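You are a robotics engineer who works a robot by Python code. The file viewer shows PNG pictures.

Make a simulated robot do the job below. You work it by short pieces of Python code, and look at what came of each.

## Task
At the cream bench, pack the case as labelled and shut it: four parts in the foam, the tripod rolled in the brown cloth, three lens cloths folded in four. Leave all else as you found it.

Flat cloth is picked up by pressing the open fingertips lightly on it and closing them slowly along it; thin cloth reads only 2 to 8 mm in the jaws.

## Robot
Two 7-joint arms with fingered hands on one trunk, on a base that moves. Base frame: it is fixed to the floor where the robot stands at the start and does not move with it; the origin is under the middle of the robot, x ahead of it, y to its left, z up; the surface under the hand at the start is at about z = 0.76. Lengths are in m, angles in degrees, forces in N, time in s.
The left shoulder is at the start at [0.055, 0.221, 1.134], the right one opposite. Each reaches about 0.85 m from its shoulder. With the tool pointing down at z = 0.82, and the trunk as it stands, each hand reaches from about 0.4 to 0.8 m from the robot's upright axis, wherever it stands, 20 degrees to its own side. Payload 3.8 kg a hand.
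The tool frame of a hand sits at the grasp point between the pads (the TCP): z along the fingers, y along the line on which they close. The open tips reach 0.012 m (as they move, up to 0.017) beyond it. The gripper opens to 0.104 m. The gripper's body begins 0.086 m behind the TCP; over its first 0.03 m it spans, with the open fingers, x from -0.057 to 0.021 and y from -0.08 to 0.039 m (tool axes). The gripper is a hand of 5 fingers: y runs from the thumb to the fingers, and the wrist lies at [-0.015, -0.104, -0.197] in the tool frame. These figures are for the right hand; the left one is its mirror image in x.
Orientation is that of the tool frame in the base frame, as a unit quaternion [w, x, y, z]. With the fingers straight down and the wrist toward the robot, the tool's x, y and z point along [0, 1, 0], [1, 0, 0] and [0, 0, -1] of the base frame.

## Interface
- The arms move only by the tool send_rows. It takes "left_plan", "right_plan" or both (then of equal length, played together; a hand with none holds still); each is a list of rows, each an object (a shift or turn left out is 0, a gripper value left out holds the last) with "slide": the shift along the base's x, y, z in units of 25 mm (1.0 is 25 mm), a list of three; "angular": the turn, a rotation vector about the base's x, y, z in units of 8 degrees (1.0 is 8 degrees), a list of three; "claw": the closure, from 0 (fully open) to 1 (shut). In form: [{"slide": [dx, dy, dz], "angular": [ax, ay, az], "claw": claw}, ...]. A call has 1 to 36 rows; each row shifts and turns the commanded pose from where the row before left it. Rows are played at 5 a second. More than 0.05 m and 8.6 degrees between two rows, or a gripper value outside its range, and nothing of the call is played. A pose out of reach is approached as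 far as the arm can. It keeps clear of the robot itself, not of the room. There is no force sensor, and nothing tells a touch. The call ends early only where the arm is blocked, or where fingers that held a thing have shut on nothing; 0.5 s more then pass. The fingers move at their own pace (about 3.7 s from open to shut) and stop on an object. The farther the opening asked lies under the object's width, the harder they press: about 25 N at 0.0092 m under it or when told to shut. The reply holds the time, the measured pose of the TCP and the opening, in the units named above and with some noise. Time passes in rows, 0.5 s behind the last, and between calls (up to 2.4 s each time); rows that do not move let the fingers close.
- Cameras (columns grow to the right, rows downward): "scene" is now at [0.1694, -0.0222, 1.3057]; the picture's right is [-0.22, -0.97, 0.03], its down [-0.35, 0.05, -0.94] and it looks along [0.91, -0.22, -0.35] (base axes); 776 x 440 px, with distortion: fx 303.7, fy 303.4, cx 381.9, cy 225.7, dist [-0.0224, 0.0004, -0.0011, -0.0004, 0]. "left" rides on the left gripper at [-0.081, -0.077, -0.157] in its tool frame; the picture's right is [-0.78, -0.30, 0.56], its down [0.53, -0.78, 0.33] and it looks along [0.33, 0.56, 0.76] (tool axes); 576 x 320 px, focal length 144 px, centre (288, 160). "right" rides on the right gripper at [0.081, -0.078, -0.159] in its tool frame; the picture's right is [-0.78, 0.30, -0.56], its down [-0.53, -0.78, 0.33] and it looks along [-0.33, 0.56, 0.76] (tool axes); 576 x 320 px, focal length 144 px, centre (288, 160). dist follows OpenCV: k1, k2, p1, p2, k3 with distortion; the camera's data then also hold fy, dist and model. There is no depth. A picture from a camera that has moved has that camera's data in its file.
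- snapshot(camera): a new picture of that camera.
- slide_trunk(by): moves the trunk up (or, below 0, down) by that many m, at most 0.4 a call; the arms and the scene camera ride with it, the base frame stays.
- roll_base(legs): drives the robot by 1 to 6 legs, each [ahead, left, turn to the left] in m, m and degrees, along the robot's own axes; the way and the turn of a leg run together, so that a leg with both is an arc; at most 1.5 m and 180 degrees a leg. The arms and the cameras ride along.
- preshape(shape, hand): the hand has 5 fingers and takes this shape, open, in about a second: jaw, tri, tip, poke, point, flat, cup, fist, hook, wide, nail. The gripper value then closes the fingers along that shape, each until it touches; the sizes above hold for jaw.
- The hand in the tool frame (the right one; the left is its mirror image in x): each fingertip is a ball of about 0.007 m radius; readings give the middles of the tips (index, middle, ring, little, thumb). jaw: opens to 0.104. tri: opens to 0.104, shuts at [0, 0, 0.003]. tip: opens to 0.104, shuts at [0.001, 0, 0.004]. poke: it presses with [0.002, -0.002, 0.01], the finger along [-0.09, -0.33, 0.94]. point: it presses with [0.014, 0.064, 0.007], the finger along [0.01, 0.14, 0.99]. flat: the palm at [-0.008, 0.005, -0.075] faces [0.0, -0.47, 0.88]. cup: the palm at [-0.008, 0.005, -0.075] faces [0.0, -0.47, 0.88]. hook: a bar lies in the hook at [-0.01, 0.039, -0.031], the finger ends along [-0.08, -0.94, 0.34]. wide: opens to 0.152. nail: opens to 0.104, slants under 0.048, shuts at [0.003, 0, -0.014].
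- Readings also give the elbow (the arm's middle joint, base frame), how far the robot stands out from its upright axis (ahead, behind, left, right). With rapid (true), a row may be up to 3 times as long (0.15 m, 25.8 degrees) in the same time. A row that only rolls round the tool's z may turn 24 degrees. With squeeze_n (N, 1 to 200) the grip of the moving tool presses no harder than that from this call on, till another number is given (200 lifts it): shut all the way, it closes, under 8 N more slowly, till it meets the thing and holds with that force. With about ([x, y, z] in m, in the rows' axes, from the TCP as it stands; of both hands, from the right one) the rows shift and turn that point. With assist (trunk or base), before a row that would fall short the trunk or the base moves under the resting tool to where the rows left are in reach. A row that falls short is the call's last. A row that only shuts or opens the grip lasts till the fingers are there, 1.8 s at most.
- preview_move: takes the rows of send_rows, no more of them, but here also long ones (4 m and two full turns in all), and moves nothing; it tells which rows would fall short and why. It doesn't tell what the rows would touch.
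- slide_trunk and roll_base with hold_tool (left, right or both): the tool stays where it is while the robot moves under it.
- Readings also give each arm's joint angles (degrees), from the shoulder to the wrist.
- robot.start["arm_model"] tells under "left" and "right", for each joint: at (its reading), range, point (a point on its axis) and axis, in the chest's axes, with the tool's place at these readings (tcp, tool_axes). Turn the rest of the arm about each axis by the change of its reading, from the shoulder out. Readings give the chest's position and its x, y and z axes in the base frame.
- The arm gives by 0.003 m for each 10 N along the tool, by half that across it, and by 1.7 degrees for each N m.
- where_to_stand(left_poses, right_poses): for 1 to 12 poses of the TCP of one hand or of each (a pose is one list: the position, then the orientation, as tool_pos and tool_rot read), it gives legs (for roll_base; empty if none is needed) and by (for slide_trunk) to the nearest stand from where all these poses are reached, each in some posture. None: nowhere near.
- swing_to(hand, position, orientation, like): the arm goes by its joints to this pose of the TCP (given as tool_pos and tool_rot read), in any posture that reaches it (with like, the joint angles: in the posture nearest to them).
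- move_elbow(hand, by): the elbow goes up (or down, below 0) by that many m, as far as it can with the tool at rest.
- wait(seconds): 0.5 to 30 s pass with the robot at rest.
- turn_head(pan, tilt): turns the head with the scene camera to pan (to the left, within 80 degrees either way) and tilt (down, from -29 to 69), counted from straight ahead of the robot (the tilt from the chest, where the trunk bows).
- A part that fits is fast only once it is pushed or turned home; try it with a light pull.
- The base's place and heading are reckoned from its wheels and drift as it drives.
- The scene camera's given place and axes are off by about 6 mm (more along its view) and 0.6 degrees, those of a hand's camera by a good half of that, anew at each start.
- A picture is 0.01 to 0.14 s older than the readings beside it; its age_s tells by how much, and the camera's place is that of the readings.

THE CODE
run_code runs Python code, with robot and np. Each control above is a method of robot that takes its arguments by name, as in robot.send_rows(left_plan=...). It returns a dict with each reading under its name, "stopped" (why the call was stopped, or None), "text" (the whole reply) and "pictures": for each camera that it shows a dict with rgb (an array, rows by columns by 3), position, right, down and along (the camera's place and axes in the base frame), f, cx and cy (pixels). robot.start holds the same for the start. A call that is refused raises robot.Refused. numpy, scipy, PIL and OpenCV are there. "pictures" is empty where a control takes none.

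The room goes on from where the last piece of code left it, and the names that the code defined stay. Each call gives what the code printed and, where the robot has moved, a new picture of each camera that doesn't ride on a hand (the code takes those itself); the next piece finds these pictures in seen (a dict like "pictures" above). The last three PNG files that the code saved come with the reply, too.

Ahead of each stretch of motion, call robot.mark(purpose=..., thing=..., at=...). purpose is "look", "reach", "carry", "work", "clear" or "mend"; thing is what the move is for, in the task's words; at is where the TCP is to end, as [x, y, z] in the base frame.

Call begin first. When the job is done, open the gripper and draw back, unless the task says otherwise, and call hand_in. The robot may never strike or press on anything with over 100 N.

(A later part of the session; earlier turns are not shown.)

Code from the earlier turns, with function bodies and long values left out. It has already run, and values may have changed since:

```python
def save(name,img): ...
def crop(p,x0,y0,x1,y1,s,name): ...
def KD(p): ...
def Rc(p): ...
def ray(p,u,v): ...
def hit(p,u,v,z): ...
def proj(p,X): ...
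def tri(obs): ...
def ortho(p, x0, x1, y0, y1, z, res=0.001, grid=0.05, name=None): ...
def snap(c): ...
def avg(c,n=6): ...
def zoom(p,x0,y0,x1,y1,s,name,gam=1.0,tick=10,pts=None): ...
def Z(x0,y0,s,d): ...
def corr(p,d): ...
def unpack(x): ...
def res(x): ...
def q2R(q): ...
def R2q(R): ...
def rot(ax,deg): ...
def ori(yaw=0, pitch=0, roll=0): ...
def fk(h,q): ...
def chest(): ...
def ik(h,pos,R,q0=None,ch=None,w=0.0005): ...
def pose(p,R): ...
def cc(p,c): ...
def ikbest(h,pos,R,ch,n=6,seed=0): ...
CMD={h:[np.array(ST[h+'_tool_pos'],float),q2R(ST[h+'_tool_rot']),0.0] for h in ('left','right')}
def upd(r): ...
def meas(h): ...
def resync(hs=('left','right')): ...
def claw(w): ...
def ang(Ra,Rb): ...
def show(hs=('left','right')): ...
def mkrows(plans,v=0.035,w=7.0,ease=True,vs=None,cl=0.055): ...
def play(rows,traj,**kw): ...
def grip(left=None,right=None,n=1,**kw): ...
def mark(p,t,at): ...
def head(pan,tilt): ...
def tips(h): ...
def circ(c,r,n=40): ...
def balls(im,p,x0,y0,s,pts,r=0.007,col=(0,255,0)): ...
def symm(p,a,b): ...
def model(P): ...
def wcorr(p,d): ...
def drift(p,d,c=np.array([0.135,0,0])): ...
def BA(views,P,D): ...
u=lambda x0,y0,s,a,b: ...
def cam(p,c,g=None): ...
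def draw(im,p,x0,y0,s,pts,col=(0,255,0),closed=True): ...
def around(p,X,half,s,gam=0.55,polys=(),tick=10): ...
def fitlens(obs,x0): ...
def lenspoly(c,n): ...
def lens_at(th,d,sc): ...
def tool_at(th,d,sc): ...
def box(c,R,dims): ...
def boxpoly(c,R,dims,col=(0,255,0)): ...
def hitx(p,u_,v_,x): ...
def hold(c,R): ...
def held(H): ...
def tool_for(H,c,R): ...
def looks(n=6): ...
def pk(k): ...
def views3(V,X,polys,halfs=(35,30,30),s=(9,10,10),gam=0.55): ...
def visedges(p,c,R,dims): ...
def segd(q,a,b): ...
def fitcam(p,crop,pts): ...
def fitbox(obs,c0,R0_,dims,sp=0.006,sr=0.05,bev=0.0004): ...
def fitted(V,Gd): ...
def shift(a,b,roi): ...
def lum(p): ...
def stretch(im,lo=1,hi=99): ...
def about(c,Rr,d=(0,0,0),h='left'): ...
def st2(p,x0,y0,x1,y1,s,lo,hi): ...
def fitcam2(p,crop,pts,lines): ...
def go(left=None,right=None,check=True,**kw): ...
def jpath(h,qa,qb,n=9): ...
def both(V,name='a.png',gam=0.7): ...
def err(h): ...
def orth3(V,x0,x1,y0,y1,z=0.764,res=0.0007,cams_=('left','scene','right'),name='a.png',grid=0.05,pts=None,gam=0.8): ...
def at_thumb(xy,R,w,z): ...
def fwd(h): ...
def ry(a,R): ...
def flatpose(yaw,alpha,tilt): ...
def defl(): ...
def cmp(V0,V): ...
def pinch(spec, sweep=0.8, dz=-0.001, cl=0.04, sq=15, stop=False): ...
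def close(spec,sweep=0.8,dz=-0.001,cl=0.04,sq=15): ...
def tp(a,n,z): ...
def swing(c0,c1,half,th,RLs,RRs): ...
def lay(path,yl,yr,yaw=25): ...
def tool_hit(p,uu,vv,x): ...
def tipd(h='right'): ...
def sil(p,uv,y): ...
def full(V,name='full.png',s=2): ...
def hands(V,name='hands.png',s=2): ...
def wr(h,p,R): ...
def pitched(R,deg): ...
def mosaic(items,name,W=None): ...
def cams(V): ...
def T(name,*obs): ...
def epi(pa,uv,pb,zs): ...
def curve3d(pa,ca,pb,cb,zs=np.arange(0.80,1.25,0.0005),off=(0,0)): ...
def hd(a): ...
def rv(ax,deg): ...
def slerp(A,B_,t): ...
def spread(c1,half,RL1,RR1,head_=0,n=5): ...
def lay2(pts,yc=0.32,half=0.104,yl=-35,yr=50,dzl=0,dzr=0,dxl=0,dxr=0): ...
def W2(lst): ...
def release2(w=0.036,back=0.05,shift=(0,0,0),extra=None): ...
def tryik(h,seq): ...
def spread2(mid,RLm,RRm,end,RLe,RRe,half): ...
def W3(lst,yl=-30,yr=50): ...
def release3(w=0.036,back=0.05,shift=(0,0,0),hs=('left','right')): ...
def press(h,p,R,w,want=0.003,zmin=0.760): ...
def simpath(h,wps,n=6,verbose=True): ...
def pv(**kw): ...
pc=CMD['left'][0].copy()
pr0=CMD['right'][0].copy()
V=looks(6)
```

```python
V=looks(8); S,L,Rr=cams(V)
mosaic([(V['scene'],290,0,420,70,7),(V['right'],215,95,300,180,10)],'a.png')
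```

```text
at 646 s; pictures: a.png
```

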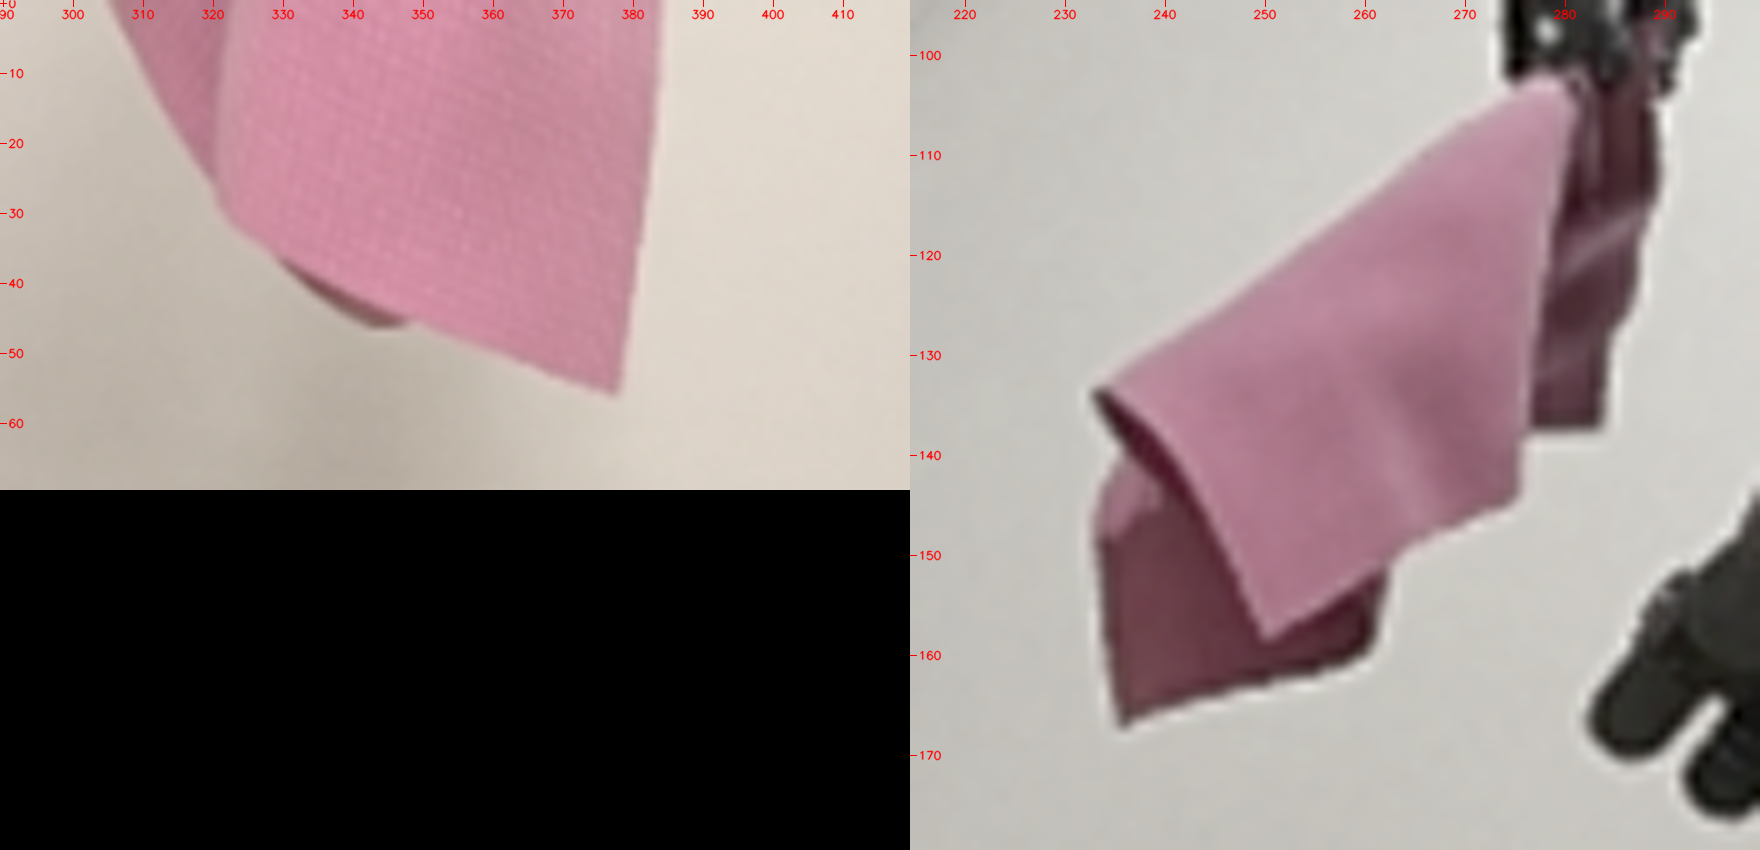

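```python
o=np.array([-1.0,2.0])
Pc=T('P',(S,*(np.array([378,56])+o)),(Rr,250,158.5))
T('Q',(S,*(np.array([345,46.5])+o)),(Rr,235.5,167))
hem=curve3d(S,np.array([(378,56),(368,53),(355,48),(340,41),(330,36),(323,31)])+o,Rr,[(250,158.5),(246,150),(242,142),(238,137),(233,133.5)]); print(hem)
side=curve3d(S,np.array([(378,56),(380,42),(381.5,28),(383,14),(384,2)])+o,Rr,[(250,158.5),(257,154.5),(264,149.5),(275,144.5)]); print(side)
```

```text
P [0.5715 0.2687 1.0266] [[-0.4, 0.3], [0.3, 0.0]]
Q [0.6108 0.3205 1.0137] [[-0.9, 0.9], [0.7, 0.0]]
[[0.5714 0.2683 1.027  0.5484]
 [0.5618 0.2786 1.0355 0.0405]
 [0.5503 0.291  1.047  0.0248]
 [0.5475 0.3067 1.0555 0.0733]
 [0.5483 0.3176 1.06   0.1873]
 [0.5513 0.3256 1.0635 0.1414]]
[[0.5714 0.2683 1.027  0.172 ]
 [0.5779 0.2663 1.0405 0.1414]
 [0.5851 0.2652 1.053  0.1127]
 [0.591  0.2639 1.0655 0.1473]
 [0.5978 0.2635 1.075  0.0894]]
at 646 s; pictures: none, as the robot has not moved
```

```python
def unit(v): v=np.array(v,float); return v/np.linalg.norm(v)
def cornerR(b,n,alpha=45):
    b=unit(b); n=unit(n-(n@b)*b); a=np.radians(alpha)
    z=np.sin(a)*b-np.cos(a)*n; y=np.cos(a)*b+np.sin(a)*n
    return np.c_[np.cross(y,z),y,z]
eh=unit(hem[2,:3]-hem[0,:3]); es=unit(side[3,:3]-side[0,:3])
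b_=unit(eh+es); n_=unit(np.cross(es,eh)); print(b_,n_)
RG=cornerR(b_,n_,45)
dL=np.array([-0.015,0.05,0.03])
Gp=Pc+dL+0.022*b_-0.001*n_
pre=Gp-0.058*b_+0.008*n_
print(Gp,wr('right',pre,RG),pre+RG@np.array([0.081,-0.078,-0.159]))
pL=CMD['left'][0]+dL; RLh=CMD['left'][1]
mark('reach','lens cloth (pink), first corner',Gp.tolist())
go(left=[(pL,RLh,1),(pL,RLh,1)],right=[(pre+[-0.015,-0.05,-0.005],slerp(CMD['right'][1],RG,0.55),claw(0.04)),(pre,RG,claw(0.038))],v=0.018,w=7)
show()
```

```text
[-0.0805  0.3382  0.9376] [-0.6085 -0.7617  0.2225]
[0.5553 0.3269 1.077 ] [0.5441 0.1709 0.8435] [0.4698 0.2457 0.8584]
t 648.1 stopped None
left [0.5845 0.341  1.2799] err [-0.5  1.  -0.1] ang 0.2 open 0.0047 q [76.5, 52.9, -23.6, 122.2, 60.6, -63.2, 29.1] elb [0.2947, 0.6459, 1.0869]
right [0.554  0.3019 1.0254] err [-1.1  0.7  1. ] ang 0.4 open 0.0378 q [43.3, 7.4, -52.9, 66.0, 11.7, 78.1, 10.7] elb [0.2949, -0.036, 0.902]
at 648 s; pictures: scene
```

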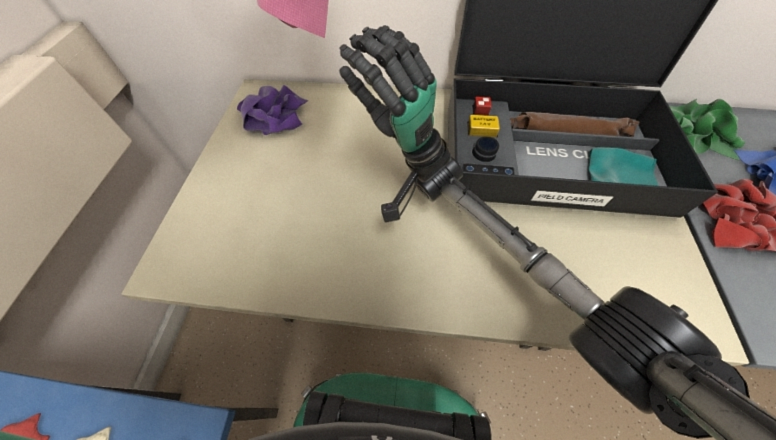

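```python
V=looks(5); S,L,Rr=cams(V)
mosaic([(V['scene'],280,0,410,90,7),(V['right'],235,110,325,220,8)],'a.png')
print(proj(S,tips('right')))
```

```text
[[344.8162  55.4984]
 [355.1236  44.3812]
 [366.6761  38.3864]
 [383.5073  35.3803]
 [343.7036  74.7916]]
at 649 s; pictures: a.png
```

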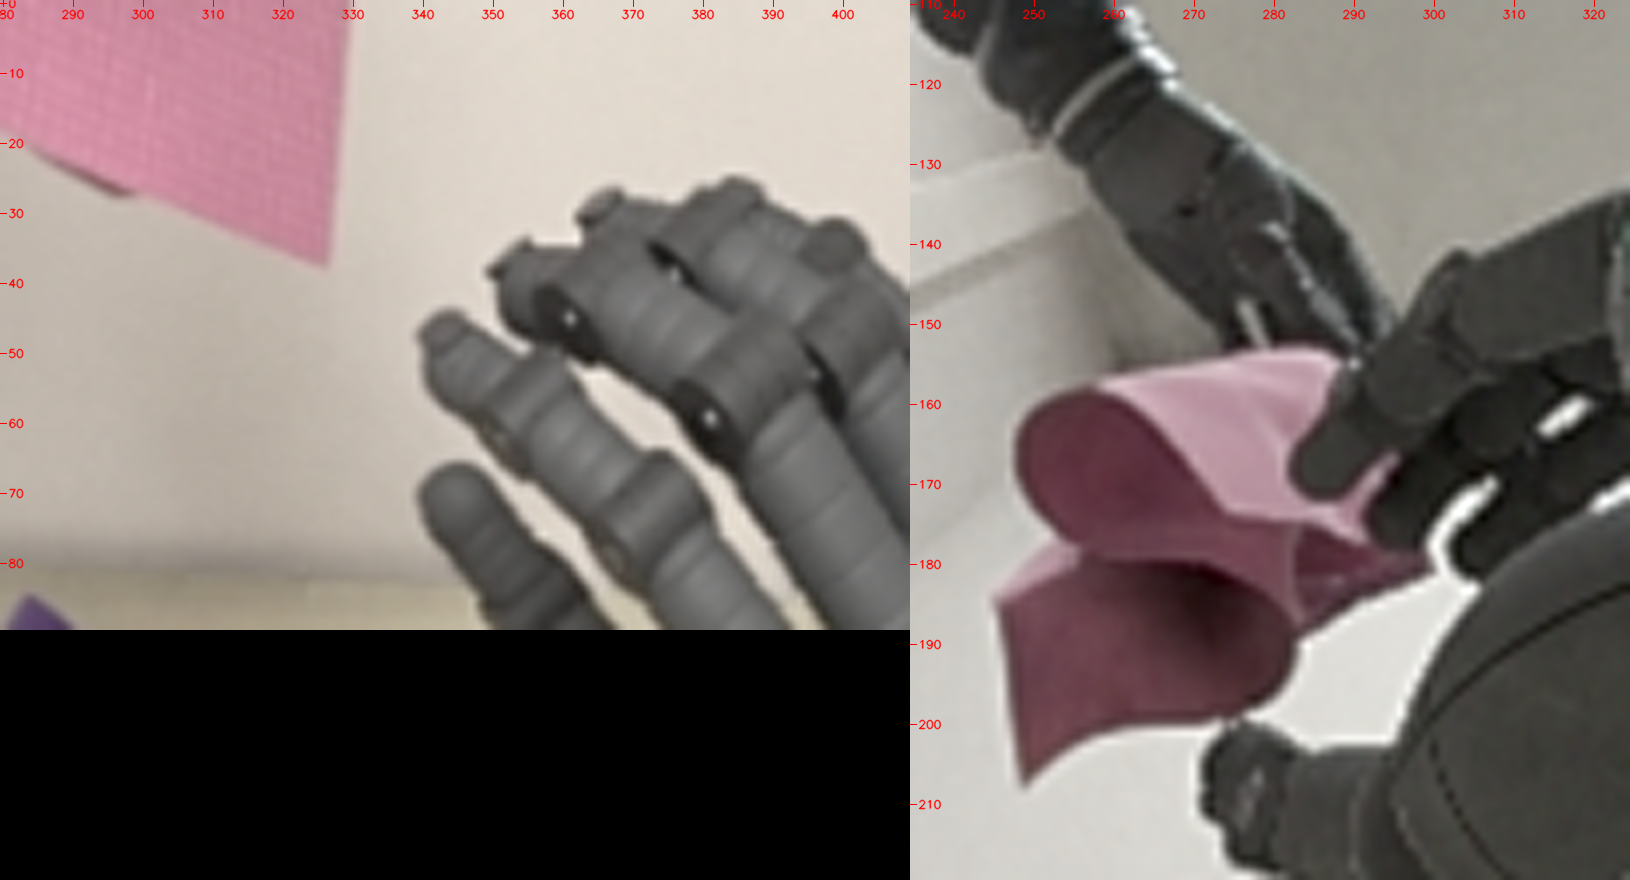

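```python
V=looks(3); S,L,Rr=cams(V)
import inspect
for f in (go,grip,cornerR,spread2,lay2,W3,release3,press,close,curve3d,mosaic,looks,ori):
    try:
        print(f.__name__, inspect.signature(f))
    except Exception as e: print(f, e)
show()
mosaic([(V['scene'],226,0,426,140,4),(V['right'],174,70,374,270,4)],'a.png')
full(V)
print(b_,n_,Gp)
```

```text
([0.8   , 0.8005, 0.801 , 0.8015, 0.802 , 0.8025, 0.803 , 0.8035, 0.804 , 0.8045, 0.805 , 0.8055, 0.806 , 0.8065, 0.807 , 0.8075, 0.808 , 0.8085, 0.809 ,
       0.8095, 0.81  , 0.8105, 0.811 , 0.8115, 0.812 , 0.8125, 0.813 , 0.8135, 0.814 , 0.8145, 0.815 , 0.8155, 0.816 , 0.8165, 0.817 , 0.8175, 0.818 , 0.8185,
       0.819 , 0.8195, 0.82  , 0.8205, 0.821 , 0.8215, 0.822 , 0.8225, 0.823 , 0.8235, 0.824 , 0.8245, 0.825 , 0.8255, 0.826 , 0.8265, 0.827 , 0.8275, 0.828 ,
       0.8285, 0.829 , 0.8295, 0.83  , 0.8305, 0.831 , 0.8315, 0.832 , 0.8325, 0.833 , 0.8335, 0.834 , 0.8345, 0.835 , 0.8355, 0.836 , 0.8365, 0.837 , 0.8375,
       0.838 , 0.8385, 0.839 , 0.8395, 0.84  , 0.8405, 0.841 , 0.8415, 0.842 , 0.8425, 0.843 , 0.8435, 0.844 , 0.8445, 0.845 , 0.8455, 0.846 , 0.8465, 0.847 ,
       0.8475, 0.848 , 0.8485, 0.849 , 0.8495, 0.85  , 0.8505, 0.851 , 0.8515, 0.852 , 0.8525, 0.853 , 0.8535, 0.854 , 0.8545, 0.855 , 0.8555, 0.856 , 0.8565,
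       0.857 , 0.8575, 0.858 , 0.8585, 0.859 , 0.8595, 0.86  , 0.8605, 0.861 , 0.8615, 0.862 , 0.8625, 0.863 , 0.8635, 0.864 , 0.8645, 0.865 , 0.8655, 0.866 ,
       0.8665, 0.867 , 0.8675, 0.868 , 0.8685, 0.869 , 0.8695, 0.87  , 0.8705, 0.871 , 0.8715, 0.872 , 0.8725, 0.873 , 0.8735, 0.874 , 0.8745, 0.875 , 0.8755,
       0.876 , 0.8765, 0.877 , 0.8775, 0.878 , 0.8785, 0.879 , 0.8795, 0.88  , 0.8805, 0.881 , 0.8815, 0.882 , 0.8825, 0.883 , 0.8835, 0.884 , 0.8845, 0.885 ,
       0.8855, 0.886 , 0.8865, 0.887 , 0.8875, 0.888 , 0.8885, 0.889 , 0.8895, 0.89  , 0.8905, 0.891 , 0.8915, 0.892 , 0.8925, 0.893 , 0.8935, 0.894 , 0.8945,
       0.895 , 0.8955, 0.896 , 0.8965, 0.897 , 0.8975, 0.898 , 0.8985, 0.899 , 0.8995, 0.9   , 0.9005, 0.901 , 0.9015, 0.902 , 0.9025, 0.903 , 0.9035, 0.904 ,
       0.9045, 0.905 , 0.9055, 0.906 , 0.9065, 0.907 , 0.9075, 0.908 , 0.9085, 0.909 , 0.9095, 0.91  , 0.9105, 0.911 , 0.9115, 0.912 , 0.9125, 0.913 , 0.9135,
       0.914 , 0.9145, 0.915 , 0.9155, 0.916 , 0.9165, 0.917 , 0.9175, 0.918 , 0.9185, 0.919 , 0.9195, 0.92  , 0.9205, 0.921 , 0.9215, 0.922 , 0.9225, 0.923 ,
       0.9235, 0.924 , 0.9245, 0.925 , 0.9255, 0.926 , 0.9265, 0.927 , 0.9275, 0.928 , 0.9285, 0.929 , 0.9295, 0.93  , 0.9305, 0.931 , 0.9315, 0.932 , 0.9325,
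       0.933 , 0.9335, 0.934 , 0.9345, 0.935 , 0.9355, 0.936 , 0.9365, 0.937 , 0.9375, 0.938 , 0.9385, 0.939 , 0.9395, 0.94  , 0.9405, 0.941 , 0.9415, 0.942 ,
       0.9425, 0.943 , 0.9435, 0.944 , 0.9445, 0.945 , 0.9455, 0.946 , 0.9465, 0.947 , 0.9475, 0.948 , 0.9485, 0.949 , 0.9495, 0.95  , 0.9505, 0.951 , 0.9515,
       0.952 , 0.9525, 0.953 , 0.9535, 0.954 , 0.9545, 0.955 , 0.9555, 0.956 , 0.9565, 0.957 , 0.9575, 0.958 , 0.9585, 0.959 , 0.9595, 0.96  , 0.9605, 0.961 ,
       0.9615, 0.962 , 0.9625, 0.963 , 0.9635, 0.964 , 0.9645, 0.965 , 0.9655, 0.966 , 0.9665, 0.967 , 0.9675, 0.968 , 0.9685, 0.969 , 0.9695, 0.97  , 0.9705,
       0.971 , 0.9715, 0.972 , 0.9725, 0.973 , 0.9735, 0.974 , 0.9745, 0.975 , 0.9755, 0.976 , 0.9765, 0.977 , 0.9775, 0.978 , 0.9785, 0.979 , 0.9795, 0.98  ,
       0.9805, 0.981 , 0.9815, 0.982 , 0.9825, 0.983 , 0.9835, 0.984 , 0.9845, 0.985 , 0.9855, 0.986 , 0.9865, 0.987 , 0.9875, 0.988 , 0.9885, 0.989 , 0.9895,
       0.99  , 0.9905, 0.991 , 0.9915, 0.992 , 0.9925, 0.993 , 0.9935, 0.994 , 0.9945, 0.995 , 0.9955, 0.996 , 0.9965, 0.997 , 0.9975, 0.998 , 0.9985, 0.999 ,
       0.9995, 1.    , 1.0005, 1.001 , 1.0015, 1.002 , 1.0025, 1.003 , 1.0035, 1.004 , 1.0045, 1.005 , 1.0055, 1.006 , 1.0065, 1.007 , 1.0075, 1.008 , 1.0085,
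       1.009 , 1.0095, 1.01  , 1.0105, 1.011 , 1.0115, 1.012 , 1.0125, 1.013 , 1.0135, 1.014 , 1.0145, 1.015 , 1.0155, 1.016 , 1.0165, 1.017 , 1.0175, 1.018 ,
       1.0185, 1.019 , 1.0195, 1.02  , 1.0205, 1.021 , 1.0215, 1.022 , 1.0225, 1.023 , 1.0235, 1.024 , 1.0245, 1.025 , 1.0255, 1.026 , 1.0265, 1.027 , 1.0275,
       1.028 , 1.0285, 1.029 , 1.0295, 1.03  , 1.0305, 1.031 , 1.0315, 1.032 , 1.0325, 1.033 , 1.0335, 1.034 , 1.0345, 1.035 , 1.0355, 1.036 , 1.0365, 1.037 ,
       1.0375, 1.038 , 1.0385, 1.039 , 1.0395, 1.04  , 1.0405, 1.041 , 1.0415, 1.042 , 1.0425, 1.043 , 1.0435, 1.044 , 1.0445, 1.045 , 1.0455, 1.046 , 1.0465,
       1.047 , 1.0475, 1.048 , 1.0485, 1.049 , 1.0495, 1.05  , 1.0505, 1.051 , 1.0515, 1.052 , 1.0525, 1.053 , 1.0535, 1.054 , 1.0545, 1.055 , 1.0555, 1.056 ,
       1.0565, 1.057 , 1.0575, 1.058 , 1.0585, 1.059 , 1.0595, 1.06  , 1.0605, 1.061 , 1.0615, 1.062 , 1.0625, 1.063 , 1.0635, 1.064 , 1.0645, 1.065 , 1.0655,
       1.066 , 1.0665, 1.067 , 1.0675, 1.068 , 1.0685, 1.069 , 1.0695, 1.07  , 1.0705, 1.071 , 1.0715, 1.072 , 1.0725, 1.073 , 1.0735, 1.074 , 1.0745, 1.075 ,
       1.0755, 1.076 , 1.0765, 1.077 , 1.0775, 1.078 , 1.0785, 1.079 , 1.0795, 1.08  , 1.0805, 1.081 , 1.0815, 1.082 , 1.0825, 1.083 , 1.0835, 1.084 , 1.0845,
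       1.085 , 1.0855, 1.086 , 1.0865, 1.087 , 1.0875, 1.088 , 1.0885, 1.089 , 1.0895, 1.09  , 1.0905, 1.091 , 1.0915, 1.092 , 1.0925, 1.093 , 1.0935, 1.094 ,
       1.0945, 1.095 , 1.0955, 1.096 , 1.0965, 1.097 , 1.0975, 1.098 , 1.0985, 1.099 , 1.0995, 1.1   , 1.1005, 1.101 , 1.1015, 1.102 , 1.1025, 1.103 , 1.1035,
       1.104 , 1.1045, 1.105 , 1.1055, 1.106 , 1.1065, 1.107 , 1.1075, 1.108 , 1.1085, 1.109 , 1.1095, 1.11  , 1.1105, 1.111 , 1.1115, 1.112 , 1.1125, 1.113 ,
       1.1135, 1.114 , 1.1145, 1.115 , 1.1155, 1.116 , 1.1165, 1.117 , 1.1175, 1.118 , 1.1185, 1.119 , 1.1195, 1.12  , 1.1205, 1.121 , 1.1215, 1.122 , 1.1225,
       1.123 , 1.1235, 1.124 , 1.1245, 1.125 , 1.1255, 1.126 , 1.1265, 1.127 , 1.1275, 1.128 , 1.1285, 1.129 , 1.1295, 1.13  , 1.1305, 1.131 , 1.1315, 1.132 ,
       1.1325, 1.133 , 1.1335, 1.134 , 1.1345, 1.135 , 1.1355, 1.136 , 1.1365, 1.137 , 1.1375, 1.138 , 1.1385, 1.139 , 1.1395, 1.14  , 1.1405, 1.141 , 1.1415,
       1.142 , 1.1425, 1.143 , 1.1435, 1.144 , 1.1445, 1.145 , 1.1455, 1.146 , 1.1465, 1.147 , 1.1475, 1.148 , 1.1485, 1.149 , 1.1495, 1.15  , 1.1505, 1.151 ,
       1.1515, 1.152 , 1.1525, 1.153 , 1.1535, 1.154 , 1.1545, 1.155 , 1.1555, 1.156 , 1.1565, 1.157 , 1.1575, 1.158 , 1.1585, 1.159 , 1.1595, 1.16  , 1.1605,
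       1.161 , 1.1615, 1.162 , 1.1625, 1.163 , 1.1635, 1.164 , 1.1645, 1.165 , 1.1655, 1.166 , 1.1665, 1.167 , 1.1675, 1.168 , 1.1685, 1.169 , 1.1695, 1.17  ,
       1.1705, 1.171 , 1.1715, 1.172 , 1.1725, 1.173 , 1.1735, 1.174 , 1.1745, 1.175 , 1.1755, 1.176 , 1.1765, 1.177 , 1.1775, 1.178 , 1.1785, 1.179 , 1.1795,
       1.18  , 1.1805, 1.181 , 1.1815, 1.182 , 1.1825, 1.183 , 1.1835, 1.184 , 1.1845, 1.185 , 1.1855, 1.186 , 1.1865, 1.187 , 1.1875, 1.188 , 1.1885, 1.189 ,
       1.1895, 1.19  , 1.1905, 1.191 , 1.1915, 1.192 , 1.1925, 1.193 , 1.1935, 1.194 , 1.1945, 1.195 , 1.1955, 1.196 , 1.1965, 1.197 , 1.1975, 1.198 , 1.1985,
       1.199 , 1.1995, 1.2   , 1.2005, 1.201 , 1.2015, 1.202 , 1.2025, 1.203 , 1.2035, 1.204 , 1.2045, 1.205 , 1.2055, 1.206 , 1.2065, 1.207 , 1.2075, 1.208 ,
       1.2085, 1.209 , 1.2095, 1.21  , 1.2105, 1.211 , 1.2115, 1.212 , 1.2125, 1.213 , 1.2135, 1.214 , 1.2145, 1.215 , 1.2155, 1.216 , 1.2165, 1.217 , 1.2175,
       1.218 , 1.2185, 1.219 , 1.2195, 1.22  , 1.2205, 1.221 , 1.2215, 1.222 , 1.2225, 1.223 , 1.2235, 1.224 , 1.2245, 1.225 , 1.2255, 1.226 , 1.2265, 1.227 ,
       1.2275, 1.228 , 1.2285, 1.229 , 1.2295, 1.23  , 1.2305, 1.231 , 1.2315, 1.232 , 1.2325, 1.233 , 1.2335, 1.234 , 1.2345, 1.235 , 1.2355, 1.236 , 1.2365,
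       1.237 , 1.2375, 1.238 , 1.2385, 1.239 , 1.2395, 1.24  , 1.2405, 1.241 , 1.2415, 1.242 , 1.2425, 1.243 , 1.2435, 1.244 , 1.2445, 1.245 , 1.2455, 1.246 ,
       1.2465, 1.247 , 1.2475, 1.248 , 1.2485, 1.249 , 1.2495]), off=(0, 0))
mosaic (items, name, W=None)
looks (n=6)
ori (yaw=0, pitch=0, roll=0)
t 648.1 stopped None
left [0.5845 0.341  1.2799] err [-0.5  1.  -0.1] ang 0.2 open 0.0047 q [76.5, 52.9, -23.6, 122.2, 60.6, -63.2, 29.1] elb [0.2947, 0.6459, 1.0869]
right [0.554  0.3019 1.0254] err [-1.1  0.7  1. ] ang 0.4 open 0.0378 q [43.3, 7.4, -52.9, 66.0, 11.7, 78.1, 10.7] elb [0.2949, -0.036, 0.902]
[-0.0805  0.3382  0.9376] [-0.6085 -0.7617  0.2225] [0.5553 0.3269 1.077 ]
at 650 s; pictures: a.png, full.png
```

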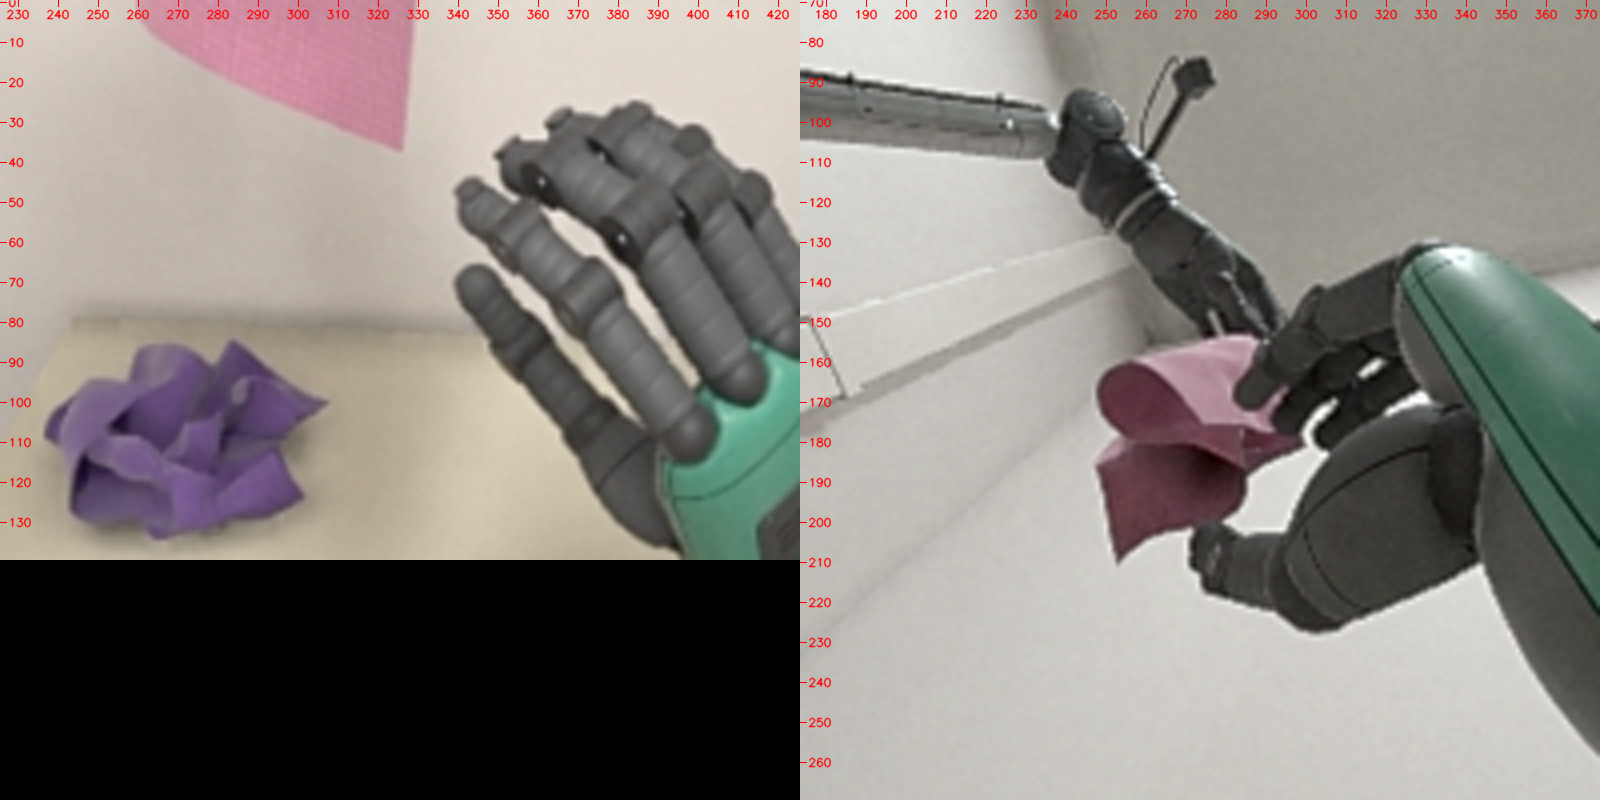

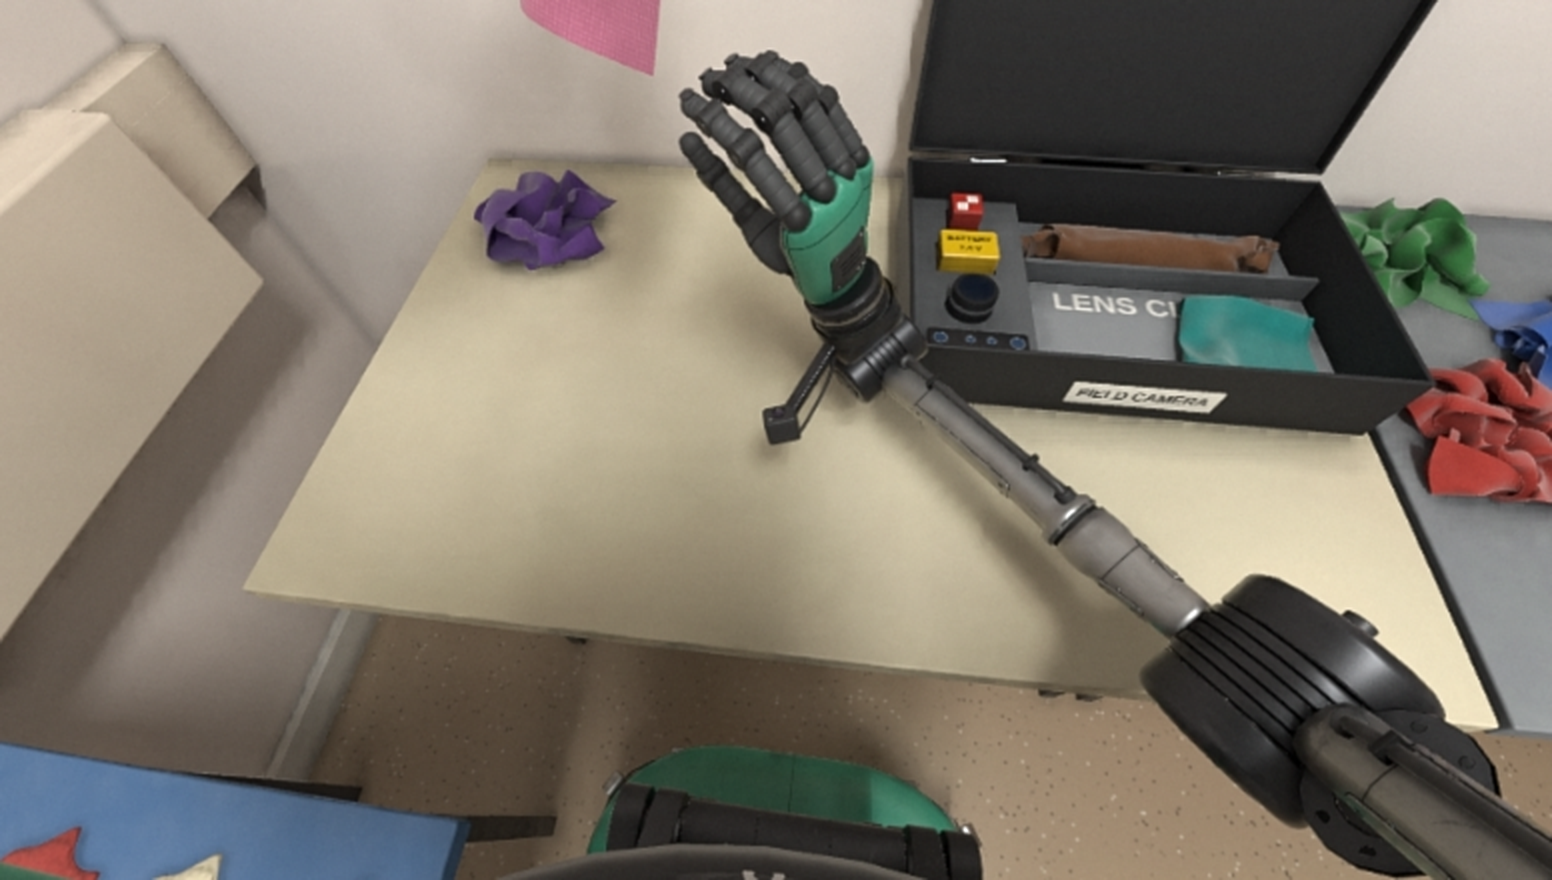

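```python
mosaic([(V['right'],235,140,325,220,10),(V['left'],188,100,388,300,4)],'a.png')
for uv in [(274,173.5),(275,175),(279,176),(284,176)]:
    print(uv, T('P',(S,326.5-1,37.5+3),(Rr,*uv)))
print('tips',tips('right'))
for k,p in enumerate(tips('right')): print(k, proj(S,p), proj(Rr,p))
print(proj(Rr,Gp),proj(S,Gp))
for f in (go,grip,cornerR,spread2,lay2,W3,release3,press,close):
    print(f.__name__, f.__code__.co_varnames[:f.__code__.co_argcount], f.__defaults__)
```

```text
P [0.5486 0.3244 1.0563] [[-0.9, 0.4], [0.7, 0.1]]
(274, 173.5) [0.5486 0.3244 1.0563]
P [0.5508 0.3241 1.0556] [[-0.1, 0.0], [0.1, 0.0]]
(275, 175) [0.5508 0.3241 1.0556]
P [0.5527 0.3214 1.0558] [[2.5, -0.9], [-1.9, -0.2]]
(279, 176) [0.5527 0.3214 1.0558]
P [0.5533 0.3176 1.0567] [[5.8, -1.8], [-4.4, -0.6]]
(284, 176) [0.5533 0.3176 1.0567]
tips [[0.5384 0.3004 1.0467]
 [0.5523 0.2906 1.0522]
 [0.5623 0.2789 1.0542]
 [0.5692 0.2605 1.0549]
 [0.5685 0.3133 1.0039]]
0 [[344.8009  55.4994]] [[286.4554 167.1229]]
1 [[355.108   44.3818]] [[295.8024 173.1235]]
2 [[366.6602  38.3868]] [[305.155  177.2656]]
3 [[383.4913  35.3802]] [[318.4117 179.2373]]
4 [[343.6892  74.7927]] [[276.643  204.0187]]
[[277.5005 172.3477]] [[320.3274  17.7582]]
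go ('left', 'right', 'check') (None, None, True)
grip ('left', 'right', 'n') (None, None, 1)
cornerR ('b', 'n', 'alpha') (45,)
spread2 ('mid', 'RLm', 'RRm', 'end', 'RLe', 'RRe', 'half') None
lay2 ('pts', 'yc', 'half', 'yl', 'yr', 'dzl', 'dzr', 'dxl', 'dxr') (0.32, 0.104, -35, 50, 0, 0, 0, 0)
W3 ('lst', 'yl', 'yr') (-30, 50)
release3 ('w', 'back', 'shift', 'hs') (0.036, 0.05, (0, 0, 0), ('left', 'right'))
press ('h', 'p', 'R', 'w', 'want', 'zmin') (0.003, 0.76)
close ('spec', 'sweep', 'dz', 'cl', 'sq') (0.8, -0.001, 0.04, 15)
at 650 s; pictures: a.png
```

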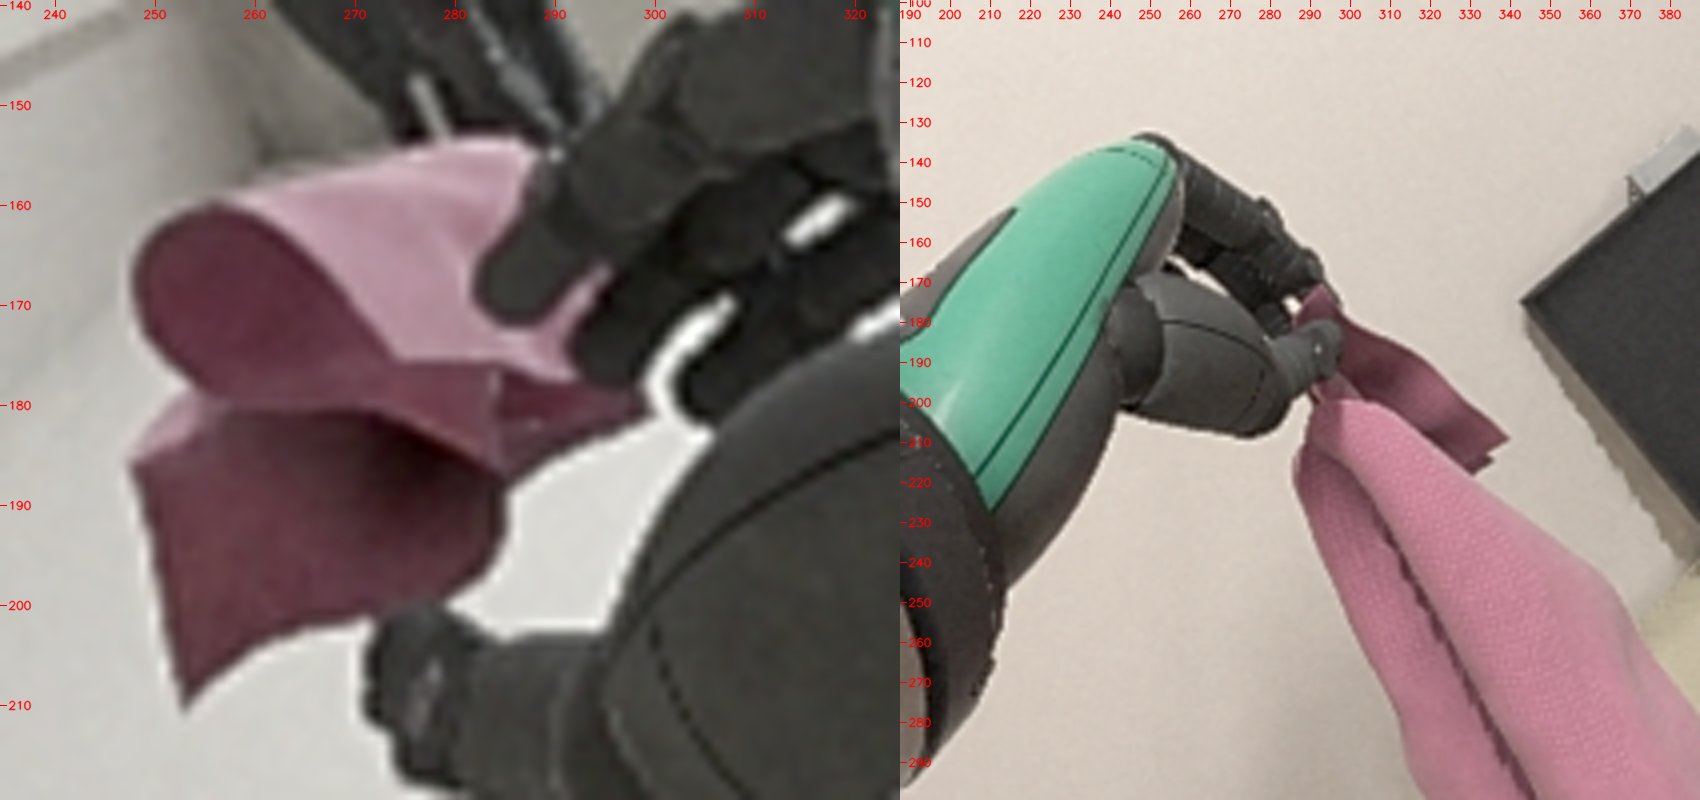

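```python
Pc=T('P',(S,326.5-1,37.5+3),(Rr,274,175.5))
Gp=Pc+0.022*b_+0.001*n_
print(Gp)
mark('reach','pink lens cloth',Gp)
go(right=[(Gp-0.025*b_,RG,claw(.038)),(Gp,RG,claw(.03)),(Gp,RG,1)],v=0.012,cl=0.07,squeeze_n=15)
grip(right=1) if False else None
show()
V=looks(3); S,L,Rr=cams(V)
mosaic([(V['scene'],250,0,400,120,6),(V['right'],235,140,325,220,9)],'a.png')
```

```text
P [0.5513 0.325  1.055 ] [[-0.7, 0.3], [0.5, 0.1]]
[0.549  0.3317 1.0758]
t 654.1 stopped None
left [0.5849 0.3411 1.2796] err [-0.1  1.1 -0.4] ang 0.2 open 0.0047 q [76.5, 52.9, -23.6, 122.2, 60.6, -63.1, 29.1] elb [0.2947, 0.6459, 1.0869]
right [0.5497 0.3312 1.0763] err [ 0.7 -0.5  0.5] ang 0.2 open 0.007 q [44.7, 5.8, -52.1, 73.0, 11.8, 68.6, 9.5] elb [0.3009, -0.0281, 0.9059]
at 654 s; pictures: scene, a.png
```

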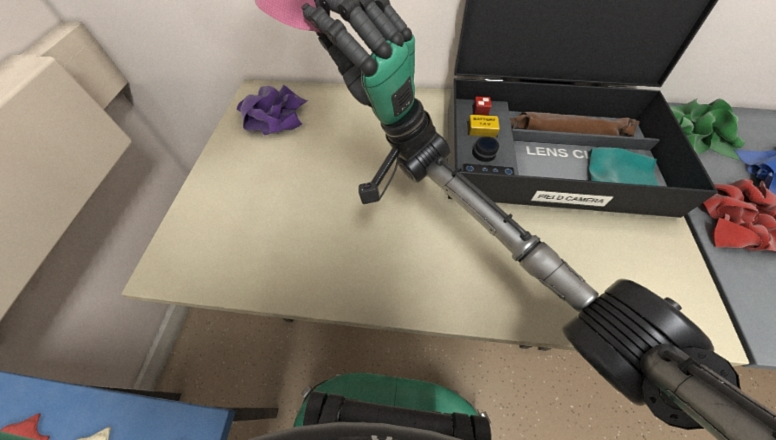

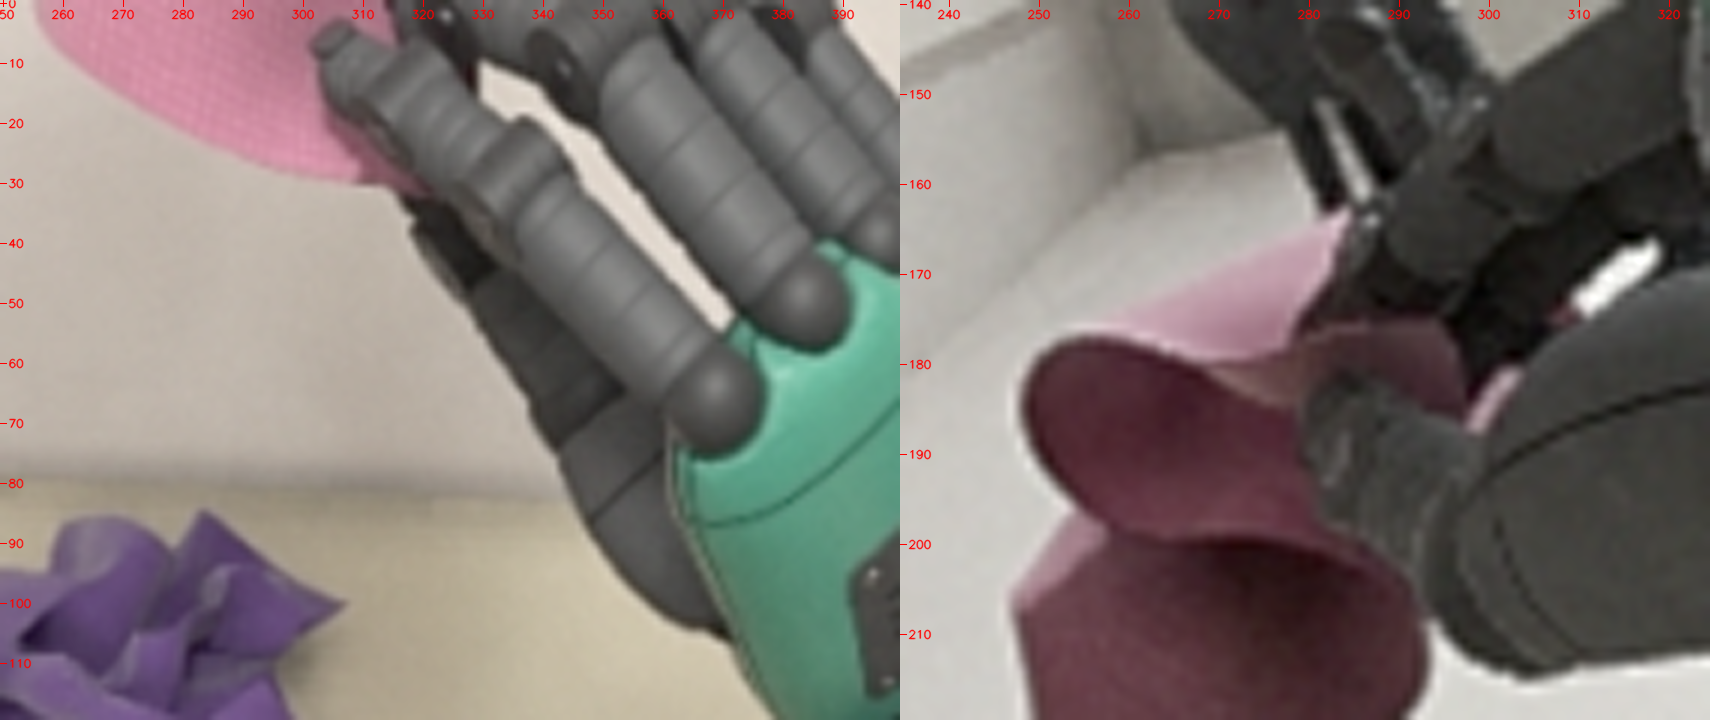

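```python
grip(right=1)
show()
V=looks(3); S,L,Rr=cams(V)
mosaic([(V['scene'],250,0,400,120,6),(V['right'],235,140,325,220,9)],'a.png')
print(CMD['right'][1], CMD['left'][1])
```

```text
t 655.9 stopped None
left [0.5849 0.3411 1.2795] err [-0.1  1.1 -0.5] ang 0.2 open 0.0047 q [76.5, 52.9, -23.6, 122.2, 60.6, -63.1, 29.1] elb [0.2947, 0.6459, 1.0869]
right [0.5497 0.3312 1.0763] err [ 0.7 -0.5  0.5] ang 0.2 open 0.0047 q [44.7, 5.8, -52.1, 73.0, 11.8, 68.6, 9.5] elb [0.3009, -0.0281, 0.9059]
[[-0.7895 -0.4871  0.3733]
 [ 0.5526 -0.2995  0.7778]
 [-0.2671  0.8204  0.5056]] [[ 0.4695  0.5908  0.6562]
 [ 0.8829 -0.3141 -0.3489]
 [ 0.      0.7431 -0.6691]]
at 656 s; pictures: scene, a.png
```

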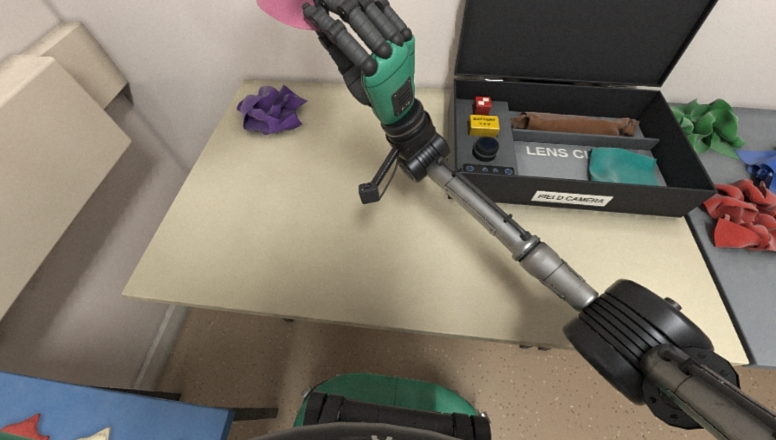

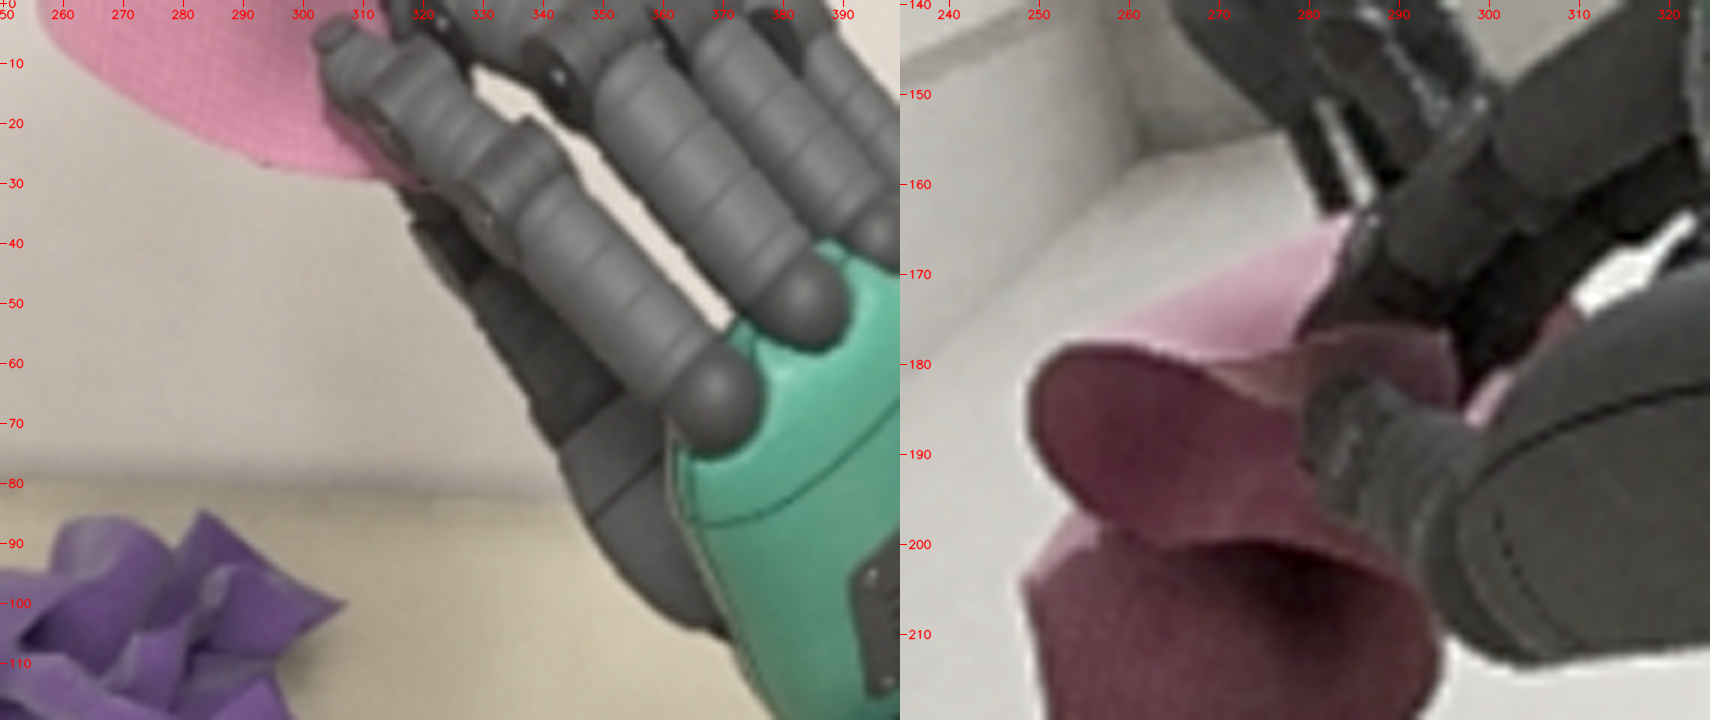

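```python
RW=[([0.555,0.29,1.16],ori(54,104),1),([0.58,0.26,1.25],ori(44,88),1),([0.585,0.26,1.28],ori(40,85),1),([0.585,0.26,1.28],ori(40,85),1)]
LW=[([0.655,0.40,1.24],ori(-22,46),1),([0.665,0.42,1.17],ori(-22,46),claw(0.02)),([0.63,0.48,1.15],ori(-30,60),claw(0.04)),([0.54,0.46,1.06],ori(-40,100),claw(0.038))]
for a,b in zip(RW,LW): print(np.linalg.norm(np.array(a[0])-b[0]), wr('left',np.array(b[0]),b[1]), wr('right',np.array(a[0]),a[1]))
print(pv(left=LW,right=RW))
```

```text
0.16881943016134138 [0.4622 0.4941 1.302 ] [0.4696 0.1469 1.0114]
0.19805302320338364 [0.4722 0.5141 1.232 ] [0.4462 0.1099 1.1529]
0.25947061490658246 [0.4447 0.6043 1.1584] [0.4374 0.1165 1.1936]
0.30070749907509786 [0.4149 0.5846 0.9234] [0.4374 0.1165 1.1936]
every row is in reach
left
at 656 s; pictures: scene
```

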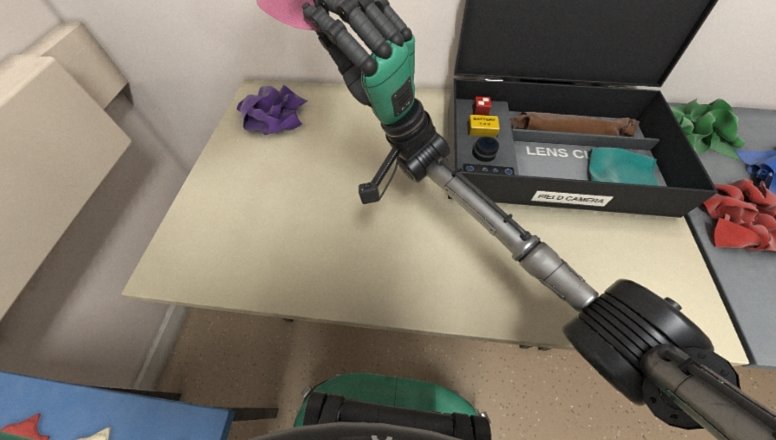

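```python
mark('work','pink lens cloth',[0.585,0.26,1.28])
RW=[([0.555,0.29,1.16],ori(54,104),1),([0.58,0.265,1.245],ori(44,88),1),([0.583,0.26,1.265],ori(42,86),1),([0.585,0.26,1.28],ori(40,85),1)]
LW=[([0.65,0.39,1.24],ori(-22,46),1),([0.66,0.405,1.17],ori(-22,46),1),([0.655,0.41,1.165],ori(-22,46),claw(0.035)),([0.60,0.46,1.16],ori(-24,60),claw(0.04))]
go(left=LW,right=RW,v=0.022,cl=0.08)
show()
V=looks(3); S,L,Rr=cams(V)
hands(V)
```

```text
t 660.2 stopped None
left [0.5994 0.4609 1.1608] err [-0.6  0.9  0.8] ang 0.3 open 0.039 q [-2.1, 72.7, 25.0, 128.5, 54.1, -15.6, 28.5] elb [0.125, 0.7019, 1.055]
right [0.5858 0.2593 1.281 ] err [ 0.8 -0.7  1. ] ang 0.1 open 0.0047 q [48.6, 5.0, -27.5, 121.5, 10.7, -29.7, 19.3] elb [0.3219, -0.0342, 0.9251]
at 660 s; pictures: scene, hands.png
```

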